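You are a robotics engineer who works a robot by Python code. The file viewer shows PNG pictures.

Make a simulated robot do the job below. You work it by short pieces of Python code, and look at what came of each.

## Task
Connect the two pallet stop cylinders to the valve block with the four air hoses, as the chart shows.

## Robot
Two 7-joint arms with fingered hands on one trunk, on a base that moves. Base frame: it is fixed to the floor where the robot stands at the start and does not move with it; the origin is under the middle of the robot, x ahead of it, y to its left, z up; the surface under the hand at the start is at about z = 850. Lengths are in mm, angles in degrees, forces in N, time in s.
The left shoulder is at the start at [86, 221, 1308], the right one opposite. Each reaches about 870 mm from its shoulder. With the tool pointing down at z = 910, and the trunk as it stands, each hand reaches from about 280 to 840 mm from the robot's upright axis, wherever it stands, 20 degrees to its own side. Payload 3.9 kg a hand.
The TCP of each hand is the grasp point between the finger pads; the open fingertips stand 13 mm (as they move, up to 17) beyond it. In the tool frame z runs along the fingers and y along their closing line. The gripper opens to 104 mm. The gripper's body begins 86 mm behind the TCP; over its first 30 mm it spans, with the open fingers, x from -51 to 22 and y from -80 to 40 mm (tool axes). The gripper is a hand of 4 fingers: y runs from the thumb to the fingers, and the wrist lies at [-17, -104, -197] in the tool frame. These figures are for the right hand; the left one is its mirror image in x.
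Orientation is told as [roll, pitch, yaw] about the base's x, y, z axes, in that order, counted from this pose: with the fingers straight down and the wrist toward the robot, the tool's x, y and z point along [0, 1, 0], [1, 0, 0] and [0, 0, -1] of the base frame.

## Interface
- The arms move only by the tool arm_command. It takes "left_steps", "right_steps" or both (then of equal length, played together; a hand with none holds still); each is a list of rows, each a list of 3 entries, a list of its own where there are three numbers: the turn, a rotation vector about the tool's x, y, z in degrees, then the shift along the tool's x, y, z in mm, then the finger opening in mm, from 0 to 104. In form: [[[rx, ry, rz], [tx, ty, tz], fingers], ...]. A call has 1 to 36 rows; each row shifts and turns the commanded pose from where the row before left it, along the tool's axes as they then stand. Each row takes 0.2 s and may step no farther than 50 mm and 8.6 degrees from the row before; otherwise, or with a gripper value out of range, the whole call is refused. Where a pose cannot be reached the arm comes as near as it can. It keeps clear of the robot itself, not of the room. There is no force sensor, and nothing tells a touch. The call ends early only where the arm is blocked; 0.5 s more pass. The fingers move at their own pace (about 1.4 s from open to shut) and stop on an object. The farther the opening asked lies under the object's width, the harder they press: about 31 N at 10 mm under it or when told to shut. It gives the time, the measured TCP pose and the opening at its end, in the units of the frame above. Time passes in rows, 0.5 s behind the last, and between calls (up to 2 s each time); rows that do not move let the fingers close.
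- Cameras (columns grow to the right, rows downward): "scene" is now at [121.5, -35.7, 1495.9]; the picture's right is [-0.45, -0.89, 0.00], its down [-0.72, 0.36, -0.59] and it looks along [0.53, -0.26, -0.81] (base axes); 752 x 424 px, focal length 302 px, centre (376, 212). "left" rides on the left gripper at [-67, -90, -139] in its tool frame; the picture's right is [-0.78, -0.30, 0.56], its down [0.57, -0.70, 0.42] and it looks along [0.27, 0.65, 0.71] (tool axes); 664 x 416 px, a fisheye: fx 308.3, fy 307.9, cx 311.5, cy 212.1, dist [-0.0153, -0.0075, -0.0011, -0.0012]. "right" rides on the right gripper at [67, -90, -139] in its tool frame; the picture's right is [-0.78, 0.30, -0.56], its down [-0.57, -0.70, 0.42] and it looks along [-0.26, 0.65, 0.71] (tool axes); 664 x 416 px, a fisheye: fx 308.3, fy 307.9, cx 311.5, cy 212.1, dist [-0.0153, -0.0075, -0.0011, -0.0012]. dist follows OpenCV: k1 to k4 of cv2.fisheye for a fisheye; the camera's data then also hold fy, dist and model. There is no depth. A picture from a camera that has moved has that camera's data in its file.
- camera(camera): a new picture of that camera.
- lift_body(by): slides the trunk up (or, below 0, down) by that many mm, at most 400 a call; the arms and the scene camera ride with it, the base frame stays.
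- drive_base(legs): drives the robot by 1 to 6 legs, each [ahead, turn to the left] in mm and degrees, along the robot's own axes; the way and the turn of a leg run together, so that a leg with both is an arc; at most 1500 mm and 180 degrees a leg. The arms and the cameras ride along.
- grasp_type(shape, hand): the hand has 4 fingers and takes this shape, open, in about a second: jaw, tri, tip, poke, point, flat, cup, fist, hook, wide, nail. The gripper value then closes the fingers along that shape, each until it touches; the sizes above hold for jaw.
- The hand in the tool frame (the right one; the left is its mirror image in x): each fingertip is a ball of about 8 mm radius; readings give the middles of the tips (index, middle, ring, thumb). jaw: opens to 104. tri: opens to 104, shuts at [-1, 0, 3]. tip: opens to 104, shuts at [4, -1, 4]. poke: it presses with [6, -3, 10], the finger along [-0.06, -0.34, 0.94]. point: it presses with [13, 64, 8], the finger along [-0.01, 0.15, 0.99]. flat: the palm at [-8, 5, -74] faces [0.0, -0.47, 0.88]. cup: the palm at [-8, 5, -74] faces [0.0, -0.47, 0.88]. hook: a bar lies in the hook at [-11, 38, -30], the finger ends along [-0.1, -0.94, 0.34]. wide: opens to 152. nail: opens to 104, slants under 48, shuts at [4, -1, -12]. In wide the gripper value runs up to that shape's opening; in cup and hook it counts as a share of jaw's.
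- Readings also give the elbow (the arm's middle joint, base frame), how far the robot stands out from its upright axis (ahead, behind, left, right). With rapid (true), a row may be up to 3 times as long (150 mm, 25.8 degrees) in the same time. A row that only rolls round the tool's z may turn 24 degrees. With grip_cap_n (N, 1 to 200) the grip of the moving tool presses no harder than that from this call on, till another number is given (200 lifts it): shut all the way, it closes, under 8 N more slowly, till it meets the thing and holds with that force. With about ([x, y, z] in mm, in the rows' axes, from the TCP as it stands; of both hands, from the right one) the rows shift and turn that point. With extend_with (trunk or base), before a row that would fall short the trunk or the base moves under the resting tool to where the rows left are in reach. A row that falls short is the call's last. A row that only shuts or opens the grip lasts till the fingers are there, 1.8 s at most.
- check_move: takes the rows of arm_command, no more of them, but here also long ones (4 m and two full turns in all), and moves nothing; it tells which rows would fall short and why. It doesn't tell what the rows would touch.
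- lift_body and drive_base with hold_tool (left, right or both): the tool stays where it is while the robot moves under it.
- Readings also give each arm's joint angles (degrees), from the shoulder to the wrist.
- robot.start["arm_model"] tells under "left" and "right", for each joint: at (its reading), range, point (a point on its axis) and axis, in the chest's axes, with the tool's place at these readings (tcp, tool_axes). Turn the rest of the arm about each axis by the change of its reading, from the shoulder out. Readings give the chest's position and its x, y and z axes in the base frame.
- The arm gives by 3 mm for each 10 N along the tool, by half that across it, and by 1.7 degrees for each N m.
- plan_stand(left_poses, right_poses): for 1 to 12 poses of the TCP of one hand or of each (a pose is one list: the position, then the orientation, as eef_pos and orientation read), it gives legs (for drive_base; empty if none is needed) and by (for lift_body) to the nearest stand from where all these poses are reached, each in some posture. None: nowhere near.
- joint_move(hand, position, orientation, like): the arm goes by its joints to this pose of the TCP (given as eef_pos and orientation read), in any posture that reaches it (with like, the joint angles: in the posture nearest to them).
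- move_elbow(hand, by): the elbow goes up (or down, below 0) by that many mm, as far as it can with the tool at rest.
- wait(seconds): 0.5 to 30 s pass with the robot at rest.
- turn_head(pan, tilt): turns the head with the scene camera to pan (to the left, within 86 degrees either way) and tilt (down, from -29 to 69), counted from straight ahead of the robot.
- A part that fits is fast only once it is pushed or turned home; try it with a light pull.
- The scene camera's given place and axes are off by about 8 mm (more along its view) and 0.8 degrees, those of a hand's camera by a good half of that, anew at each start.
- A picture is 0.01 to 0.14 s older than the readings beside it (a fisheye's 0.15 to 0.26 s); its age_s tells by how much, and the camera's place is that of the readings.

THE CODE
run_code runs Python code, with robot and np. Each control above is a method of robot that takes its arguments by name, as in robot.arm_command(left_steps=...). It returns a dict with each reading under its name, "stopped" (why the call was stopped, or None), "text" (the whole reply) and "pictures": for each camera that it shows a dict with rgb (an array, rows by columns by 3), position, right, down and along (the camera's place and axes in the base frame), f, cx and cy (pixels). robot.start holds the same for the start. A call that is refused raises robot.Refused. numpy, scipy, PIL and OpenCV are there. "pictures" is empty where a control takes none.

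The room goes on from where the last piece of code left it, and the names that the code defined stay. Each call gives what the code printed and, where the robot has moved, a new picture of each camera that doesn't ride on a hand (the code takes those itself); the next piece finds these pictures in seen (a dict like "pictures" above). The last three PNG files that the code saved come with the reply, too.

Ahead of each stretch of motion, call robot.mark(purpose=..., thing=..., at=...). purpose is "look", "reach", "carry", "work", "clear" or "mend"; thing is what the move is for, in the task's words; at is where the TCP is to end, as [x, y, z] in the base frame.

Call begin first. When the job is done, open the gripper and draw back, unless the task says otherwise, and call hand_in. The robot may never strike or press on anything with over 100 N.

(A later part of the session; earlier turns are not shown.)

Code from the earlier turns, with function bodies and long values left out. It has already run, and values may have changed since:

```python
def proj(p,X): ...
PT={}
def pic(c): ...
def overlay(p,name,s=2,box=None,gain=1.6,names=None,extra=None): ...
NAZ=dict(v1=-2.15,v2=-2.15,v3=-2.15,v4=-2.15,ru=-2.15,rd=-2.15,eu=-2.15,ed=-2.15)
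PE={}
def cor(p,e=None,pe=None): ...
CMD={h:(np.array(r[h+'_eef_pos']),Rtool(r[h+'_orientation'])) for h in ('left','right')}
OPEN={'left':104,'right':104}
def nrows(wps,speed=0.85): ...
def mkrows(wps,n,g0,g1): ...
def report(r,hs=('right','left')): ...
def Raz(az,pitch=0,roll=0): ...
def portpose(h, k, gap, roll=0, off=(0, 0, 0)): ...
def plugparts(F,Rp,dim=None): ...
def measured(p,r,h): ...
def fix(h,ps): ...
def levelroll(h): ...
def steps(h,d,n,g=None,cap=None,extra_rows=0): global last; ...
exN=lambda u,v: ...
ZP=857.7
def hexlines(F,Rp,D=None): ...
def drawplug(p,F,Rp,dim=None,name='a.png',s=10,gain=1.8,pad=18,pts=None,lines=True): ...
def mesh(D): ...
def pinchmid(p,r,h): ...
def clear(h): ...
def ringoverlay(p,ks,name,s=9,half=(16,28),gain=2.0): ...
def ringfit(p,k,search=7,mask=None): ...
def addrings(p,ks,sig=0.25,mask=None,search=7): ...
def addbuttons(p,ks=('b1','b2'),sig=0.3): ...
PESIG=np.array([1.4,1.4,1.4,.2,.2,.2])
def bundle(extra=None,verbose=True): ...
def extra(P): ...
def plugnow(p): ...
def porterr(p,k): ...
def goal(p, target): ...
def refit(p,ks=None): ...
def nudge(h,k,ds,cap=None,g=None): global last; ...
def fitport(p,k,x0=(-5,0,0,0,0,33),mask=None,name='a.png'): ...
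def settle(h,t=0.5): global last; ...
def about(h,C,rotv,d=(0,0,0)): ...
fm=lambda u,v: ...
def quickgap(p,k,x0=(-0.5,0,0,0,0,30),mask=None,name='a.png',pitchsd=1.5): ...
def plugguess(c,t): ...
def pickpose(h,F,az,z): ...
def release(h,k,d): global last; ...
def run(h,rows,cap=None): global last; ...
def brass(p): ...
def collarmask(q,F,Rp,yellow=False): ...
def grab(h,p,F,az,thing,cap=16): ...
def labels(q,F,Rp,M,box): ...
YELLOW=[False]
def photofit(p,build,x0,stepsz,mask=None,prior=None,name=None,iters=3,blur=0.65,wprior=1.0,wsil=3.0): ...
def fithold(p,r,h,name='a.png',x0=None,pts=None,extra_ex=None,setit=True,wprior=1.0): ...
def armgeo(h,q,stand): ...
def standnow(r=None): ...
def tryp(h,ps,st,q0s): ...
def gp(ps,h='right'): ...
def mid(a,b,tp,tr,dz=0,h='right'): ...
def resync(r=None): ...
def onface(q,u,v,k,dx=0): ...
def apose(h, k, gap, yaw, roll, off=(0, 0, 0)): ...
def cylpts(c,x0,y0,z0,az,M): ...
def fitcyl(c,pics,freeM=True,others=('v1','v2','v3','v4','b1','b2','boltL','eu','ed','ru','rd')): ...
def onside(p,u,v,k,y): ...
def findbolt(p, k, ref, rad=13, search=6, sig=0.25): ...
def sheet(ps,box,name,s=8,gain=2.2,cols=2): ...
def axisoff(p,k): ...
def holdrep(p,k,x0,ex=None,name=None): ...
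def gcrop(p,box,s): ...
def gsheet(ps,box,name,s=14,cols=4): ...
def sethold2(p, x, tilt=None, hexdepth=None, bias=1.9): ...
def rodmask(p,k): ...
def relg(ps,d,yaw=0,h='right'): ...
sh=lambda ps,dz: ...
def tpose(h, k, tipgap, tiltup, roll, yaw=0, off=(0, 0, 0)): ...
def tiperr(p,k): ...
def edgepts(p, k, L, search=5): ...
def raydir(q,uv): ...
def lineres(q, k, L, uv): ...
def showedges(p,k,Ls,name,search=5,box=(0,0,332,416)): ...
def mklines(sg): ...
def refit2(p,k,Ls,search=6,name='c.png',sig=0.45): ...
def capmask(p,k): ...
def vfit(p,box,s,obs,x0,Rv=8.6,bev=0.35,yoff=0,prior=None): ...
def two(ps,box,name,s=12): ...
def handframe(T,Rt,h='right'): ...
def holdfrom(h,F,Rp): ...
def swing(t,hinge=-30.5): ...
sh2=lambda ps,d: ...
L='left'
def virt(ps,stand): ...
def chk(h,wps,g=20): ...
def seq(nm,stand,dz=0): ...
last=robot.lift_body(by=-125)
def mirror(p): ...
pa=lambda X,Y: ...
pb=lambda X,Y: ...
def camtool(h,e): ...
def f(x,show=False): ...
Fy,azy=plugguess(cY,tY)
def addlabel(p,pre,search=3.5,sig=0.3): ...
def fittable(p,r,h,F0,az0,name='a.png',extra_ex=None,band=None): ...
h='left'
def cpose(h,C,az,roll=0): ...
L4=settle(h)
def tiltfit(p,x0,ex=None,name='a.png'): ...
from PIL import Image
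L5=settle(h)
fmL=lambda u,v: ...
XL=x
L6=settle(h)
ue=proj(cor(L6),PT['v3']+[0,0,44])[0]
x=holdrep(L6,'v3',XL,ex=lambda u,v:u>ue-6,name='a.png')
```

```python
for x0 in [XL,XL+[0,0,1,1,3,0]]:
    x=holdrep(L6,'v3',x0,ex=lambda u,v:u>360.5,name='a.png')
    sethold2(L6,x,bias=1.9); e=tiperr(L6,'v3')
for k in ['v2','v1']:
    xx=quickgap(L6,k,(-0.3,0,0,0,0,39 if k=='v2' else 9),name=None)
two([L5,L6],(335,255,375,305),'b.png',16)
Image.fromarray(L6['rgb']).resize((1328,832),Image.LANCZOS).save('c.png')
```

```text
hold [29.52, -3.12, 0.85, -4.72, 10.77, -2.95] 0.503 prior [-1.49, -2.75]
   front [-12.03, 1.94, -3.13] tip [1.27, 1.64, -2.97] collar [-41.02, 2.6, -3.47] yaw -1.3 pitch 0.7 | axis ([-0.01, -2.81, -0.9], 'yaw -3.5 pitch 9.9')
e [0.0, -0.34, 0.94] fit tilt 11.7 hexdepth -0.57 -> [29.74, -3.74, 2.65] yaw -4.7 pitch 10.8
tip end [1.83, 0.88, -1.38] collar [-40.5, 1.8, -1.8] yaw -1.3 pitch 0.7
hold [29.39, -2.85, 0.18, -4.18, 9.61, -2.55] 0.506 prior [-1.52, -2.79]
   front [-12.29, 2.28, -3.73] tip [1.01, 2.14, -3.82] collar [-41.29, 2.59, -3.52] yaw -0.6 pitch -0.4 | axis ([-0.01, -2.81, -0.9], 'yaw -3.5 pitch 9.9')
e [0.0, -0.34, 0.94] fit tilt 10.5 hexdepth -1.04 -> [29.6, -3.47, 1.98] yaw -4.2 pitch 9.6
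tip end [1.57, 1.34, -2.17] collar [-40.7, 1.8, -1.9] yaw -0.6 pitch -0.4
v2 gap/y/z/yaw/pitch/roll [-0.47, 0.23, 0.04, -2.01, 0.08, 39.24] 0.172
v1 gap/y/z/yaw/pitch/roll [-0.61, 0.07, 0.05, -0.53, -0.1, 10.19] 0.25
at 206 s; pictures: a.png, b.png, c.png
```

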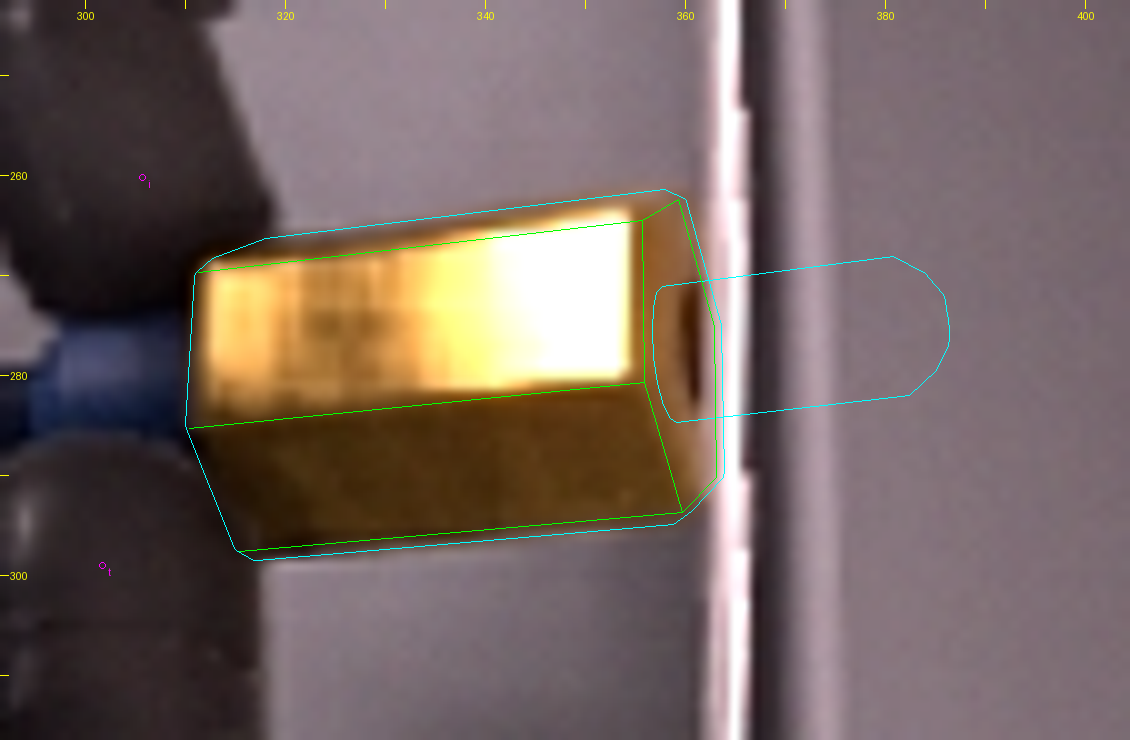

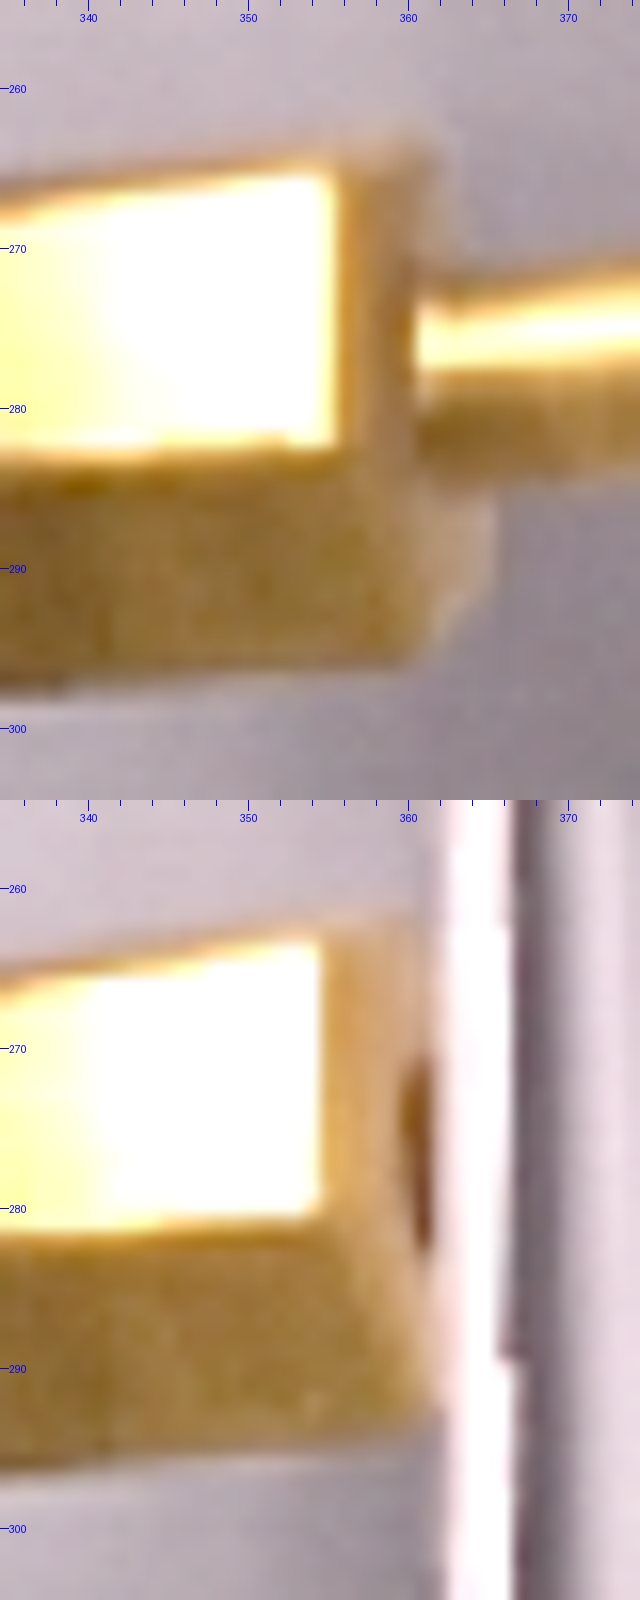

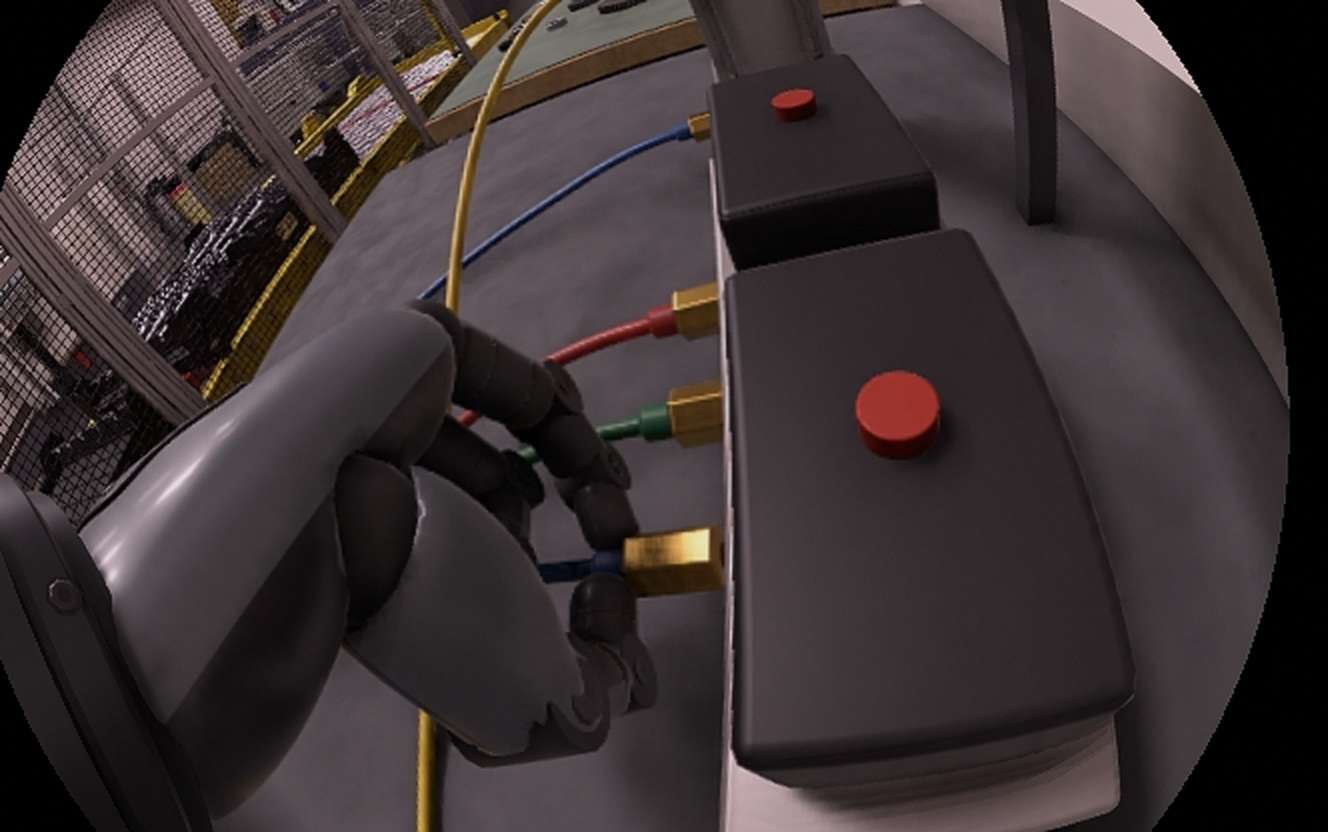

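```python
robot.mark(purpose='work',thing='blue hose plug into valve port 3',at=(CMD[h][0]+Raz(NAZ['v3'])@[19.5,-3.8,0]).tolist())
nudge(h,'v3',[[2.4,-0.9,0.1],[2.4,-0.7,0.1],[2.4,-0.5,0],[2.4,-0.4,0]],cap=22)
L7=settle(h); addbuttons(L7); refit(L7)
xx=quickgap(L7,'v2',(-0.3,0,0,0,0,39),name=None)
xq=quickgap(L7,'v3',(-6,0,0,0,0,5),mask=fmL,name='a.png')
print(axisoff(L7,'v3'))
Image.fromarray(L7['rgb']).resize((1328,832),Image.LANCZOS).save('c.png')
```

```text
left [ 731.8 -212.1  890.5] dP [-2.7  3.2  0.6] dR [-0.34, 0.17, 0.58] w 1.7 q [-7.7, 21.7, 24.1, 91.4, -17.3, -112.2, 129.9] elb [383.5, -259.6, 1038.0]
   tips [-7.5, 7.8, -11.1] [1.9, -9.8, -13.7]
t 207.1 stopped None chest [86.5, -439.8, 1301.0]
left [ 731.8 -212.2  890.5] dP [-2.7  3.1  0.6] dR [-0.34, 0.17, 0.58] w 1.7 q [-7.7, 21.7, 24.2, 91.4, -17.3, -112.1, 130.0] elb [383.5, -259.6, 1038.0]
   tips [-7.5, 7.8, -11.1] [1.9, -9.8, -13.7]
t 207.7 stopped None chest [86.4, -439.8, 1301.0]
   chest x-axis [0.6578, -0.7532, 0.0012]
b1 [0.73, 1.56]; b2 [2.34, 9.35]; 
pe [-0.09, 3.25, -0.29, -0.05, 0.01, -0.03] res [0.1, 0.2, -0.1, -0.1] true-cmd [-3.5  4.8 -1.5]
v2 gap/y/z/yaw/pitch/roll [-0.24, 0.05, 0.0, -1.98, 0.07, 39.72] 0.236
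v3 gap/y/z/yaw/pitch/roll [-5.55, 0.35, -0.04, -3.09, 0.14, 1.88] 0.498
([0.11, -2.19, -1.47], 'yaw -3.9 pitch 10.0')
at 208 s; pictures: scene, a.png, c.png
```

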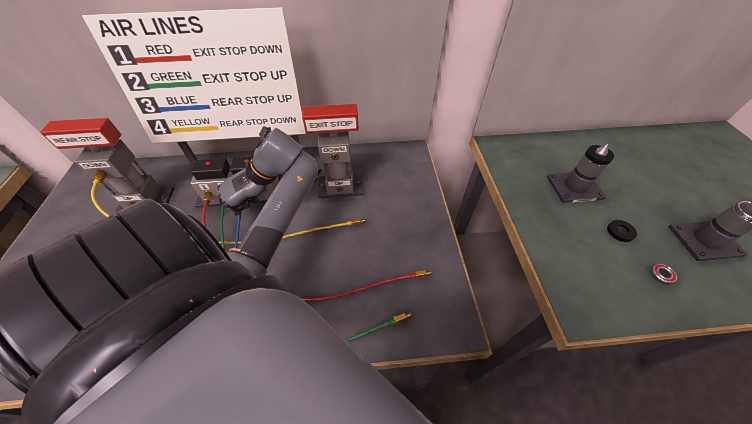

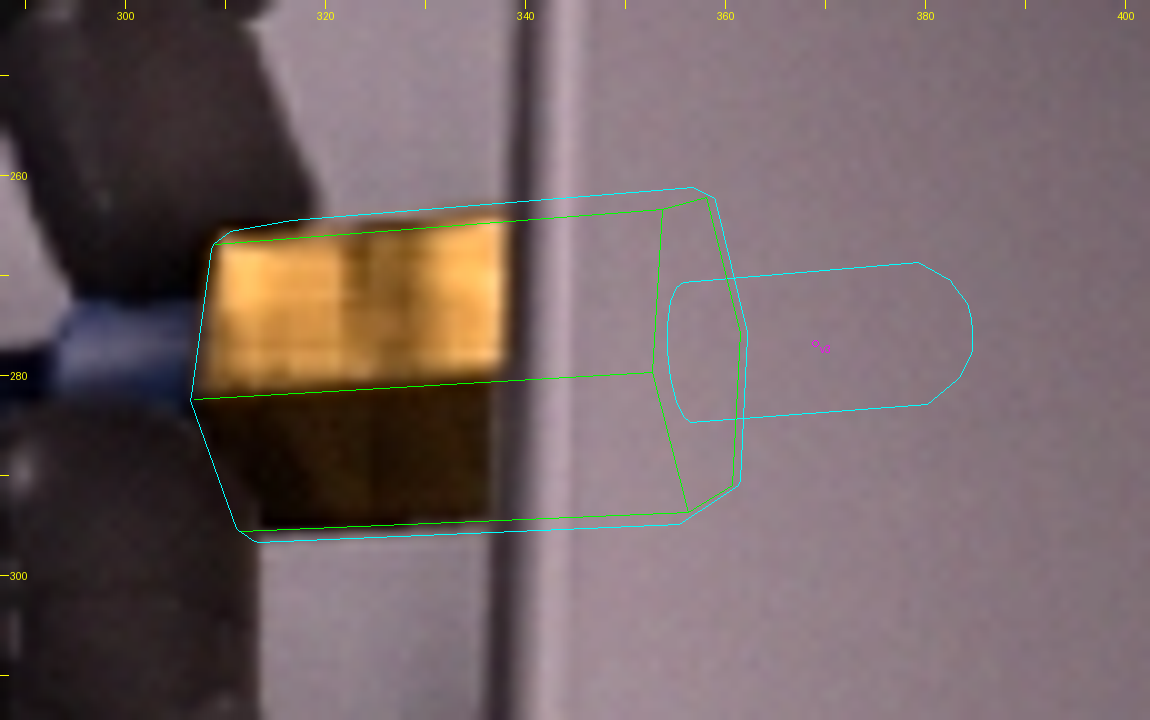

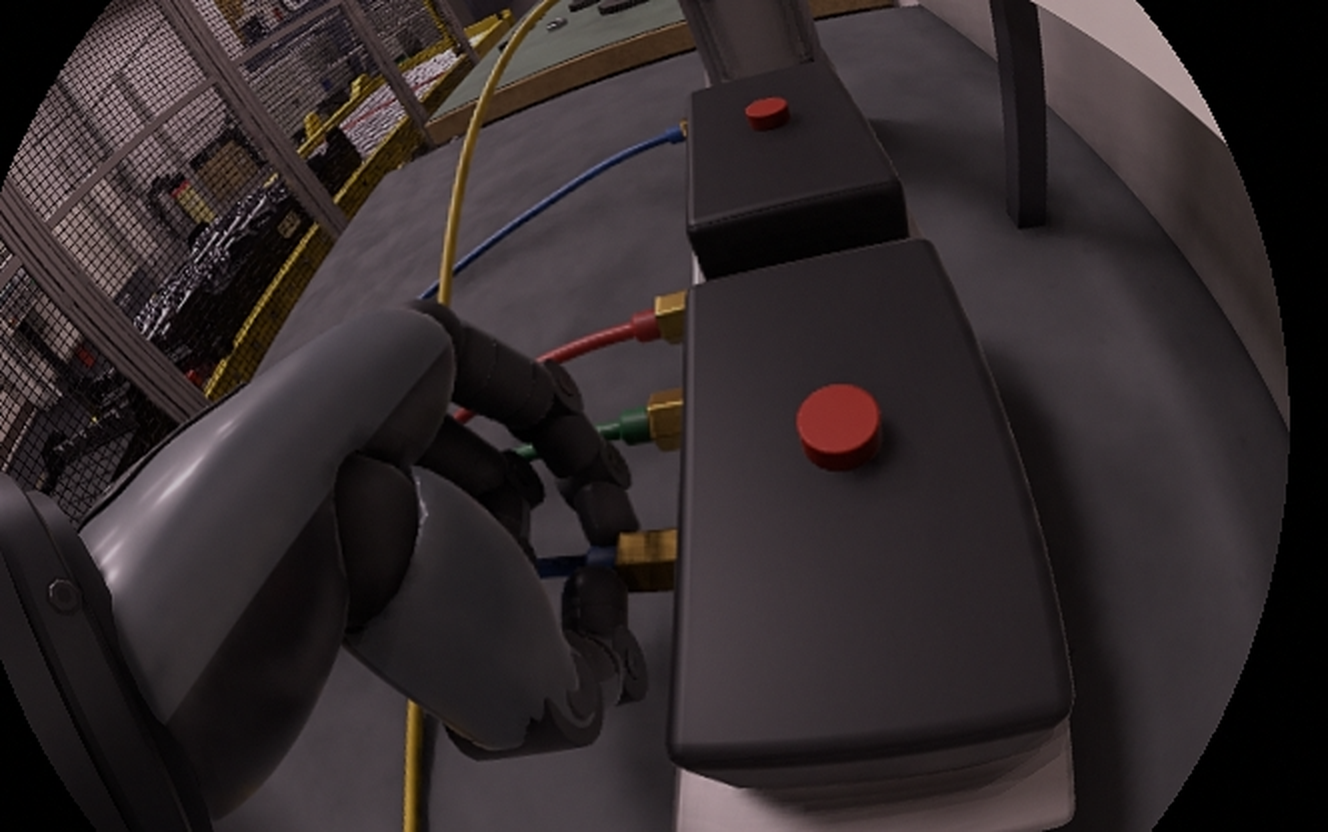

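```python
nudge(h,'v3',[[2.4,-0.5,0],[2.4,-0.5,0],[2.4,-0.4,0],[2.4,-0.3,0]],cap=22)
L8=settle(h); addbuttons(L8); refit(L8)
Image.fromarray(L8['rgb']).resize((1328,832),Image.LANCZOS).save('c.png')
def solmask(p,u0): return lambda u,v:fmL(u,v)|(u>u0)
two([L7,L8],(280,245,360,305),'b.png',10)
print(axisoff(L8,'v3'), proj(cor(L8),PT['v3']+[0,0,44]),proj(cor(L7),PT['v3']+[0,0,44]))
```

```text
left [ 738.6 -214.4  890. ] dP [-5.4  3.   0.1] dR [-0.15, 0.24, 0.98] w 1.2 q [-6.3, 22.4, 24.2, 89.4, -17.1, -111.9, 130.1] elb [386.8, -260.6, 1034.5]
   tips [-7.5, 7.8, -11.1] [2.1, -7.8, -13.9]
t 208.8 stopped None chest [85.6, -439.5, 1300.8]
left [ 738.6 -214.6  890.2] dP [-5.4  2.8  0.3] dR [-0.11, 0.15, 0.98] w 1.2 q [-6.3, 22.4, 24.2, 89.4, -17.1, -111.9, 130.2] elb [391.5, -261.6, 1040.0]
   tips [-7.5, 7.8, -11.1] [2.1, -7.8, -13.9]
t 209.3 stopped None chest [85.2, -439.5, 1300.8]
   chest x-axis [0.6579, -0.7531, 0.0021]
b1 [-2.07, 1.14]; b2 [-3.73, 7.95]; 
pe [1.13, 2.84, -0.66, -0.07, -0.02, 0.02] res [-0.0, 0.3, 0.1, -0.2] true-cmd [-6.7  5.3 -1.7]
([0.21, -0.86, -1.49], 'yaw -4.1 pitch 10.1') [326.  226.5] [341.9 226.6]
at 209 s; pictures: scene, c.png, b.png
```

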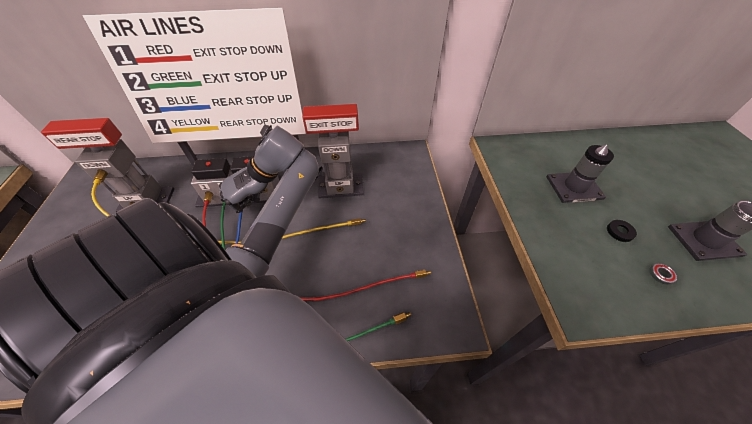

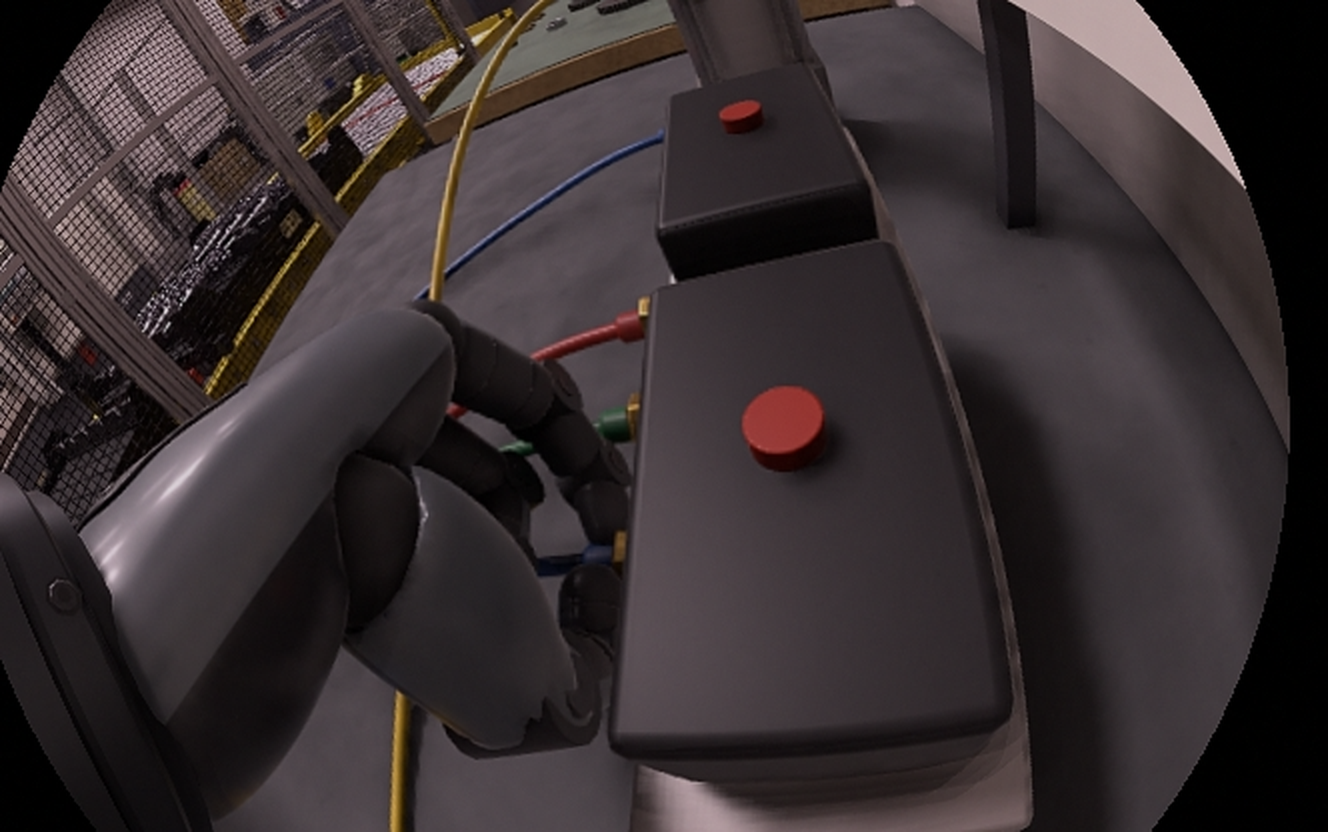

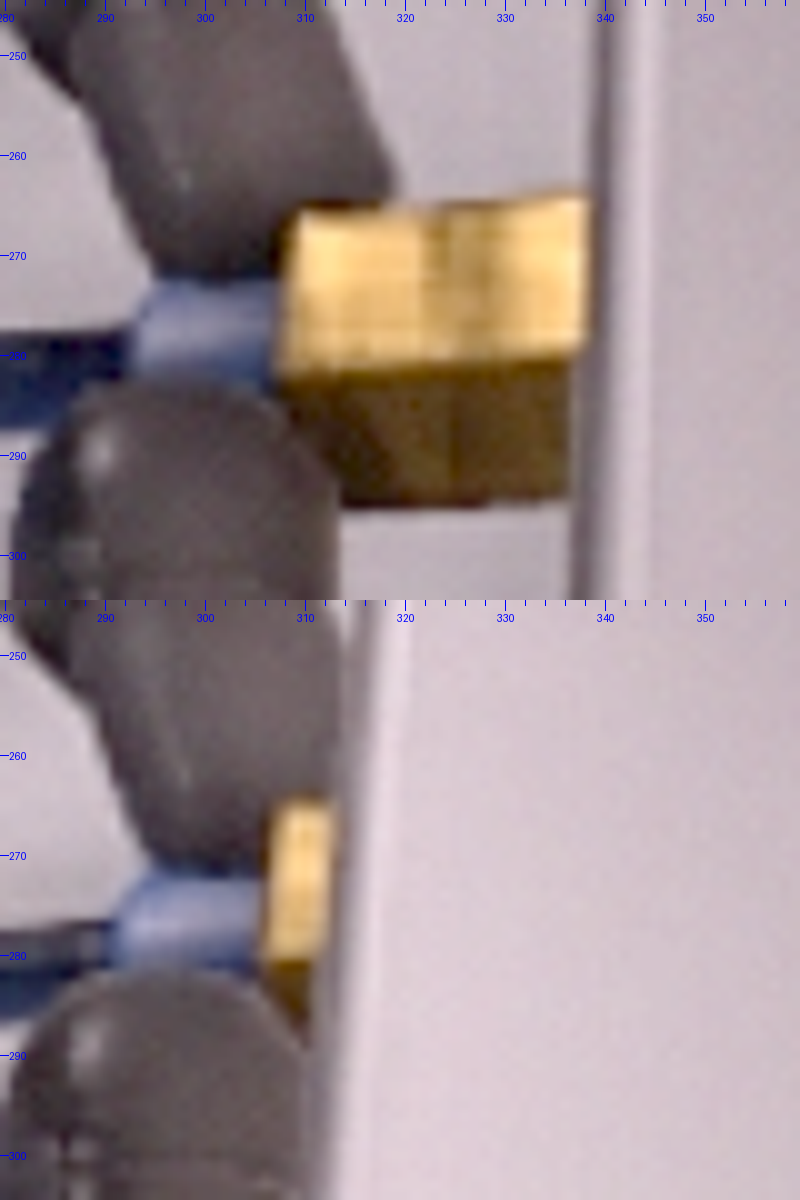

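```python
from scipy.optimize import brentq
from scipy.ndimage import map_coordinates
def backedge(p,k,g0,y=0,z=7.45,n=2.0):
    # position along the axis at which brass begins, on the top of the hex
    q=cor(p); Rn=Raz(NAZ[k]); xs=np.arange(-g0-24-2.5,-g0-24+2.0,0.05); raw=p['rgb'].astype(float); out=[]
    for yy in np.linspace(y-n,y+n,5):
        uv=proj(q,np.array([PT[k]+Rn@[x,yy,z] for x in xs])); f=np.array([map_coordinates(raw[...,c],[uv[:,1],uv[:,0]],order=3) for c in range(3)]).T
        s=f[:,0]+f[:,1]*.5; d=np.gradient(s); out.append(xs[d.argmax()])
    return np.round(-np.array(out)-23.9,2)
print(backedge(L7,'v3',5.5),backedge(L8,'v3',1),backedge(L8,'v1',0),backedge(L7,'v1',0),backedge(L6,'v1',0))
print(backedge(L8,'v2',0,-2.5,6.5,1),backedge(L7,'v2',0,-2.5,6.5,1),backedge(L6,'v2',0,-2.5,6.5,1))
```

```text
[5.9 5.2 5.3 5.3 5.2] [-0.2 -0.2 -0.1 -0.   0.1] [0.2 0.2 0.3 0.4 0.5] [-0.   0.1  0.1  0.1  0.2] [-0.1 -0.1 -0.1 -0.  -0. ]
[0.3 0.4 0.5 0.5 0.5] [-0.3 -0.3 -0.2 -0.2  2.6] [0.2 0.3 0.3 0.3 0.3]
at 209 s; pictures: none, as the robot has not moved
```

```python
nudge(h,'v3',[[1.0,-0.1,0],[1.0,-0.1,0],[0,0,0]],cap=22)
L9=pic(h); addbuttons(L9); refit(L9)
print(backedge(L9,'v3',0),backedge(L9,'v1',0))
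two([L8,L9],(280,245,360,305),'b.png',10)
```

```text
left [ 738.7 -214.7  890.4] dP [-7.3  2.9  0.5] dR [-0.15, 0.24, 0.98] w 1.2 q [-6.2, 22.5, 24.2, 89.2, -17.1, -111.9, 130.1] elb [390.6, -262.0, 1036.8]
   tips [-7.5, 7.8, -11.1] [2.1, -7.8, -13.9]
t 210.0 stopped None chest [85.4, -440.4, 1300.8]
b1 [-1.94, 1.11]; b2 [-3.17, 7.82]; 
pe [0.96, 2.83, -0.64, -0.07, -0.02, -0.02] res [0.1, 0.2, 0.0, -0.2] true-cmd [-8.6  5.5 -1.6]
[-0.1 -0.2 -0.1 -0.1  0.1] [0.1 0.1 0.2 0.3 0.4]
at 210 s; pictures: scene, b.png
```

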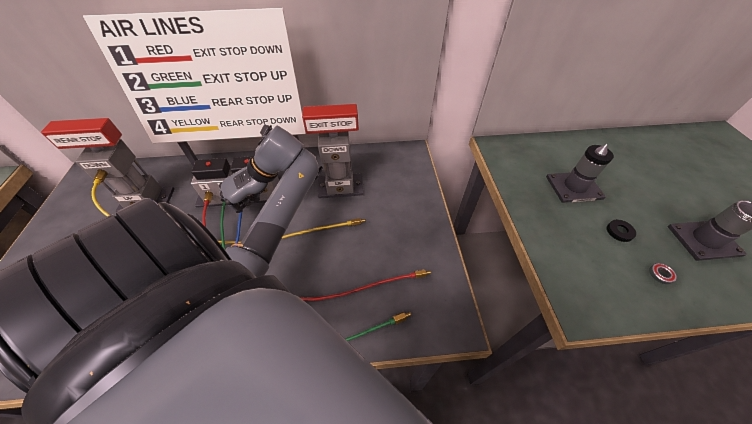

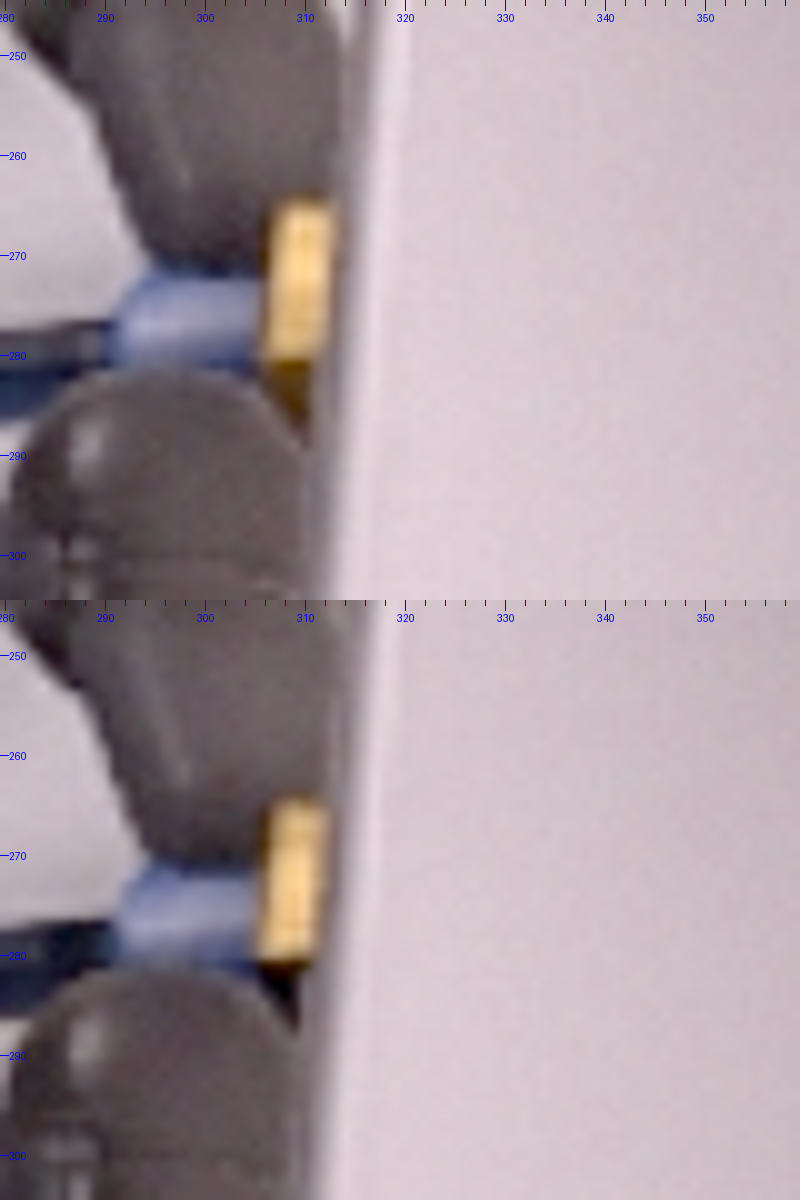

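```python
robot.mark(purpose='work',thing='light pull on blue plug in valve port 3',at=(CMD[h][0]+Raz(NAZ['v3'])@[-13,4,0]).tolist())
nudge(h,'v3',[[-4,1.5,0],[-4,1.5,0],[-3,0.8,0],[-2,0.2,0],[0,0,0]],cap=16)
L10=pic(h); addbuttons(L10); refit(L10)
print(backedge(L10,'v3',0),backedge(L10,'v1',0))
two([L9,L10],(280,245,360,305),'b.png',10)
S1=pic('scene')
```

```text
left [ 736.8 -214.2  890.8] dP [ 3.6 -1.   0.9] dR [-0.27, -0.01, 0.17] w 0.4 q [-7.6, 21.7, 24.6, 91.4, -17.4, -111.7, 129.4] elb [380.1, -260.6, 1034.7]
   tips [-8.3, 6.8, -10.0] [1.0, -10.6, -13.4]
t 211.1 stopped None chest [90.4, -440.5, 1300.4]
b1 [-3.24, 0.87]; b2 [-4.77, 9.2]; 
pe [1.47, 3.62, -1.18, -0.11, -0.02, -0.06] res [0.2, 0.3, -0.0, -0.2] true-cmd [ 2.9  1.8 -1.1]
[-0.1 -0.1 -0.1 -0.1 -0. ] [-0.5 -0.4 -0.3 -0.3 -0.2]
at 211 s; pictures: scene, b.png
```

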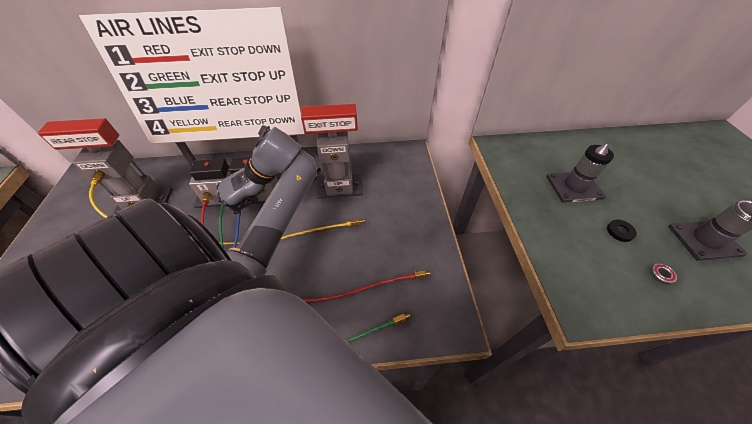

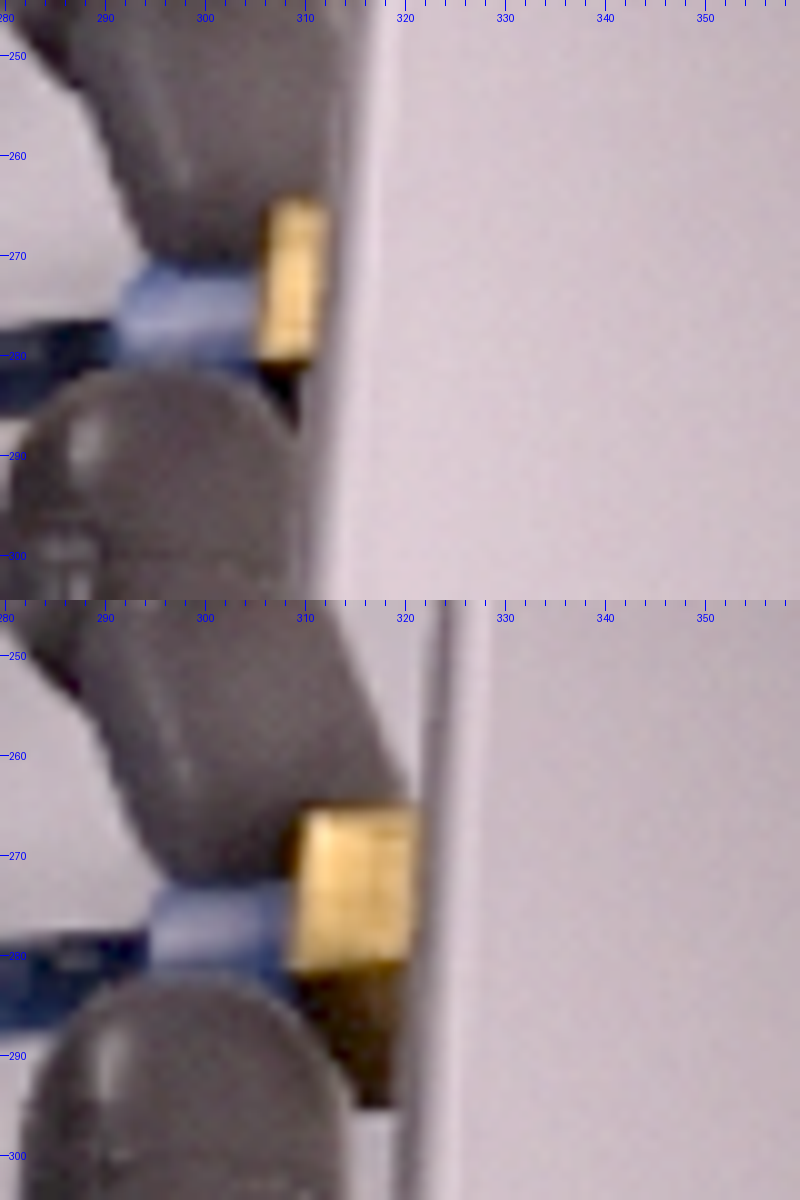

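```python
print(Fy,azy)
ex={'Fy':Fy,'ty':Fy+Raz(azy)[:,0]*13,'cy':Fy-Raz(azy)[:,0]*29}
overlay(S1,'a.png',6,(270,130,450,350),names=['eu','ed','v1','b1'],extra=ex)
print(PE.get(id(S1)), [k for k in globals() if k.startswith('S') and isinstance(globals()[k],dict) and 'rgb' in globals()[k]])
```

```text
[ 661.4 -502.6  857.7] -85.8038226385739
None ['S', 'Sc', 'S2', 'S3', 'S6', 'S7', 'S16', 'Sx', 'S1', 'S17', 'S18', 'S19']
at 211 s; pictures: a.png
```

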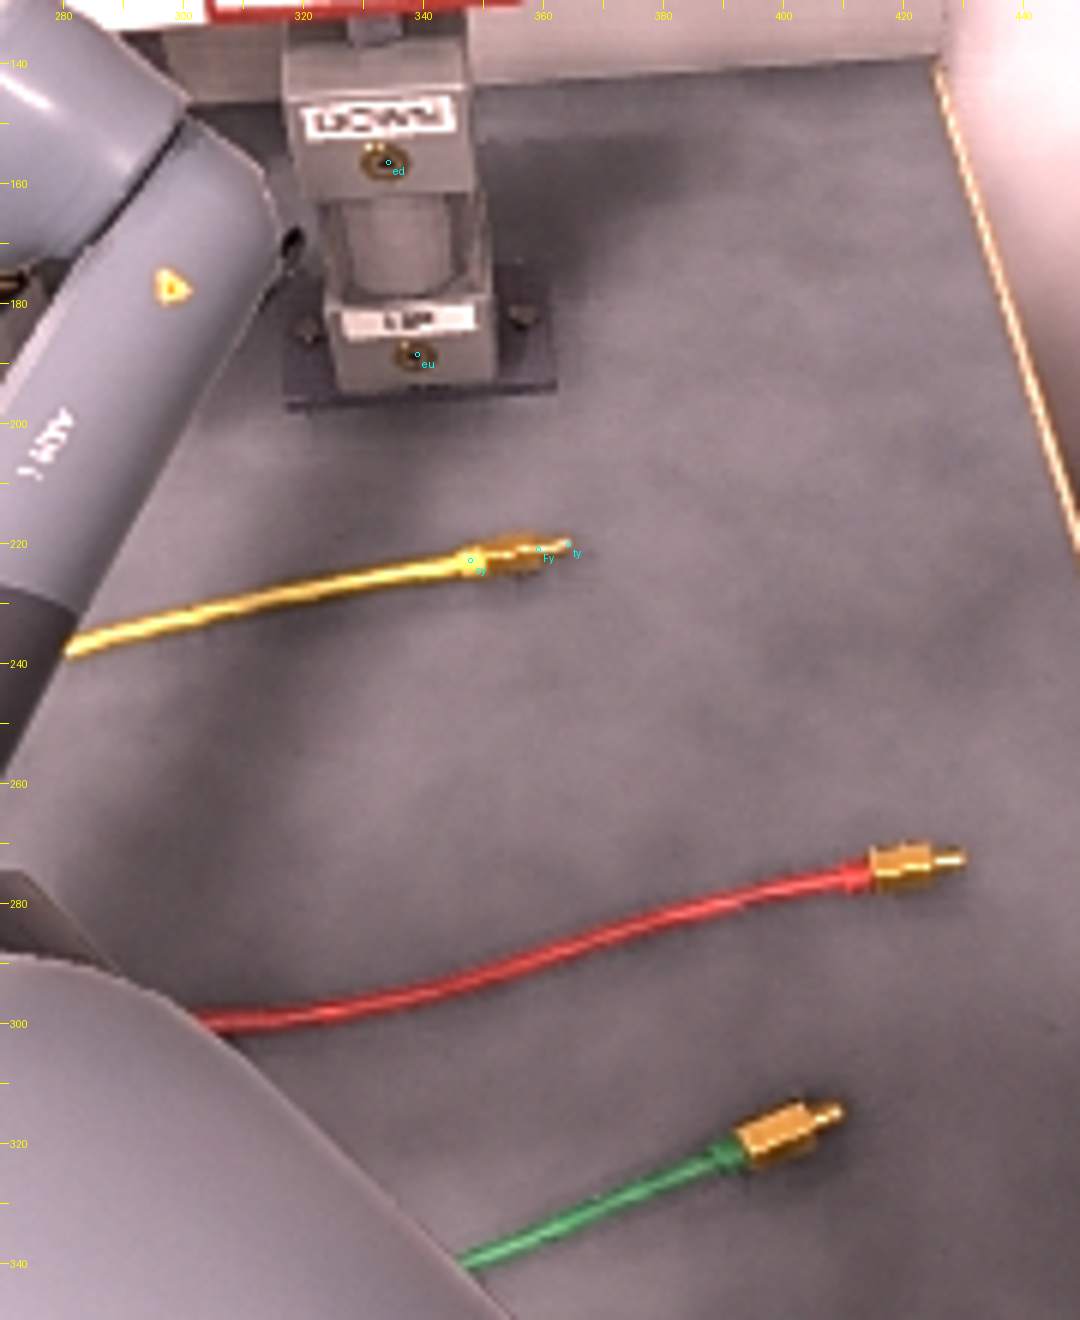

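```python
def boxdist(X,O,Rn,lo,hi):
    x=Rn.T@(X-O); d=np.maximum(np.maximum(np.array(lo)-x,x-np.array(hi)),0); return np.linalg.norm(d)
def clear(ps,h='left'):
    P,R=ps; m_=np.array([1 if h=='right' else -1,1,1]); Rn=Raz(NAZ['ed']); O=PT['ed']
    B={'cyl':([0,-37,-145],[74,37,35]),'red':([17,-60,59],[54,60,110])}
    out={}
    for nm,X in dict(wrist=[-17,-104,-197],mid=[-17,-62,-150],cam=[67,-90,-139],back=[-13,20,-100],knuckle=[0,45,-55],thumb=[10,-55,-60]).items():
        W=P+R@(m_*X); out[nm]=int(min(boxdist(W,O,Rn,*b) for b in B.values()))
    return out,np.round(P+R@(m_*[-17,-104,-197]))
print(clear(CMD[h]))
Rn=Raz(NAZ['v3'])
r0=(CMD[h][0]+Rn@[2.5,0,0],CMD[h][1])
r1=relg(r0,Rn@[-11,0,1],h=L); r2=relg(r0,Rn@[-28,-2,17],-9,h=L); r3=relg(r0,Rn@[-55,-30,50],-32,h=L)
hv=goal(L10,pickpose(h,Fy,azy,ZP+25)); hv=(hv[0]+[3,0,0],hv[1])   # (pull deflection removed)
r4=mid(r3,hv,.55,.7,18,h=h); r5=(hv[0]+[0,12,22],hv[1])
for w in [r1,r2,r3,r4,r5,hv]: print(np.round(gp(w,h)),clear(w))
print(chk(h,[r0,r1,r2,r3,r4,r5,hv]))
print(hv[0]-pickpose(h,Fy,azy,ZP+25)[0])
```

```text
({'wrist': 83, 'mid': 124, 'cam': 104, 'back': 214, 'knuckle': 248, 'thumb': 151}, array([ 714., -346., 1068.]))
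[ 726. -215.  904.] ({'wrist': 90, 'mid': 129, 'cam': 104, 'back': 218, 'knuckle': 250, 'thumb': 152}, array([ 705., -346., 1069.]))
[ 709. -217.  920.] ({'wrist': 123, 'mid': 149, 'cam': 93, 'back': 225, 'knuckle': 255, 'thumb': 155}, array([ 668., -342., 1085.]))
[ 681. -244.  953.] ({'wrist': 192, 'mid': 190, 'cam': 101, 'back': 221, 'knuckle': 232, 'thumb': 156}, array([ 594., -343., 1118.]))
[ 669. -371.  933.] ({'wrist': 233, 'mid': 187, 'cam': 149, 'back': 140, 'knuckle': 113, 'thumb': 139}, array([ 544., -372., 1104.]))
[ 659. -463.  906.] ({'wrist': 223, 'mid': 176, 'cam': 169, 'back': 95, 'knuckle': 62, 'thumb': 149}, array([ 540., -418., 1075.]))
[ 659. -475.  884.] ({'wrist': 220, 'mid': 175, 'cam': 169, 'back': 94, 'knuckle': 61, 'thumb': 149}, array([ 540., -430., 1053.]))
every row is in reach
[ 0.1 -1.8  1.1]
at 211 s; pictures: scene
```

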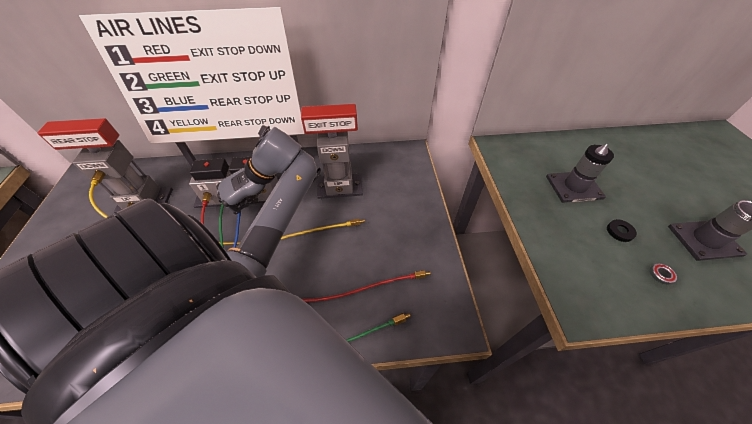

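```python
robot.mark(purpose='clear',thing='blue hose plug in valve port 3',at=r2[0].tolist())
R=CMD[h][1]
rows=[[[0,0,0],(R.T@(Rn@[2.5,0,0])).tolist(),0],[[0,0,0],[0,0,0],16]]
run(h,rows); CMD[h]=r0; OPEN[h]=16; report(last,[h])
L11=pic(h)
robot.mark(purpose='reach',thing='yellow hose free plug',at=hv[0].tolist())
wp=[r0,r1,r2,r3,r4,r5,hv]; n=nrows(wp,0.8); rows=mkrows(wp,n,16,22)
for r in rows[:4]: r[2]=16
run(h,rows); CMD[h]=hv; OPEN[h]=22; print(n); report(last,[h])
L12=settle(h)
YELLOW[0]=True
overlay(L12,'a.png',2,names=['eu','ed','ebL','ebR'],extra=ex)
two([L11],(270,235,360,315),'b.png',10)
```

```text
left [ 736.1 -213.5  889.4] dP [ 0.4 -0.2 -0.5] dR [-0.3, 0.08, 0.18] w 16.5 q [-7.4, 21.8, 24.4, 90.9, -17.5, -111.6, 129.5] elb [385.4, -261.0, 1034.9]
   tips [-8.8, 15.1, -11.9] [-1.1, -17.8, -13.5]
t 212.3 stopped None chest [89.1, -439.7, 1303.0]
17
left [ 660.8 -477.8  870.4] dP [ 0.1 -2.  -0.1] dR [-0.17, 0.02, 0.01] w 22.3 q [-29.4, 24.4, -5.5, 120.3, -12.6, -65.1, 94.9] elb [302.7, -180.8, 1058.2]
   tips [-8.9, 18.3, -12.3] [0.0, -20.4, -12.7]
t 216.1 stopped None chest [88.7, -440.2, 1301.4]
left [ 660.8 -477.6  870.5] dP [ 0.1 -1.8  0. ] dR [-0.26, -0.01, 0.02] w 22.3 q [-29.4, 24.4, -5.5, 120.4, -12.6, -65.1, 94.9] elb [302.7, -180.8, 1058.2]
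   tips [-8.9, 18.3, -12.3] [0.0, -20.4, -12.7]
t 216.6 stopped None chest [88.7, -440.2, 1301.4]
   chest x-axis [0.6575, -0.7534, -0.0001]
at 217 s; pictures: scene, a.png, b.png
```

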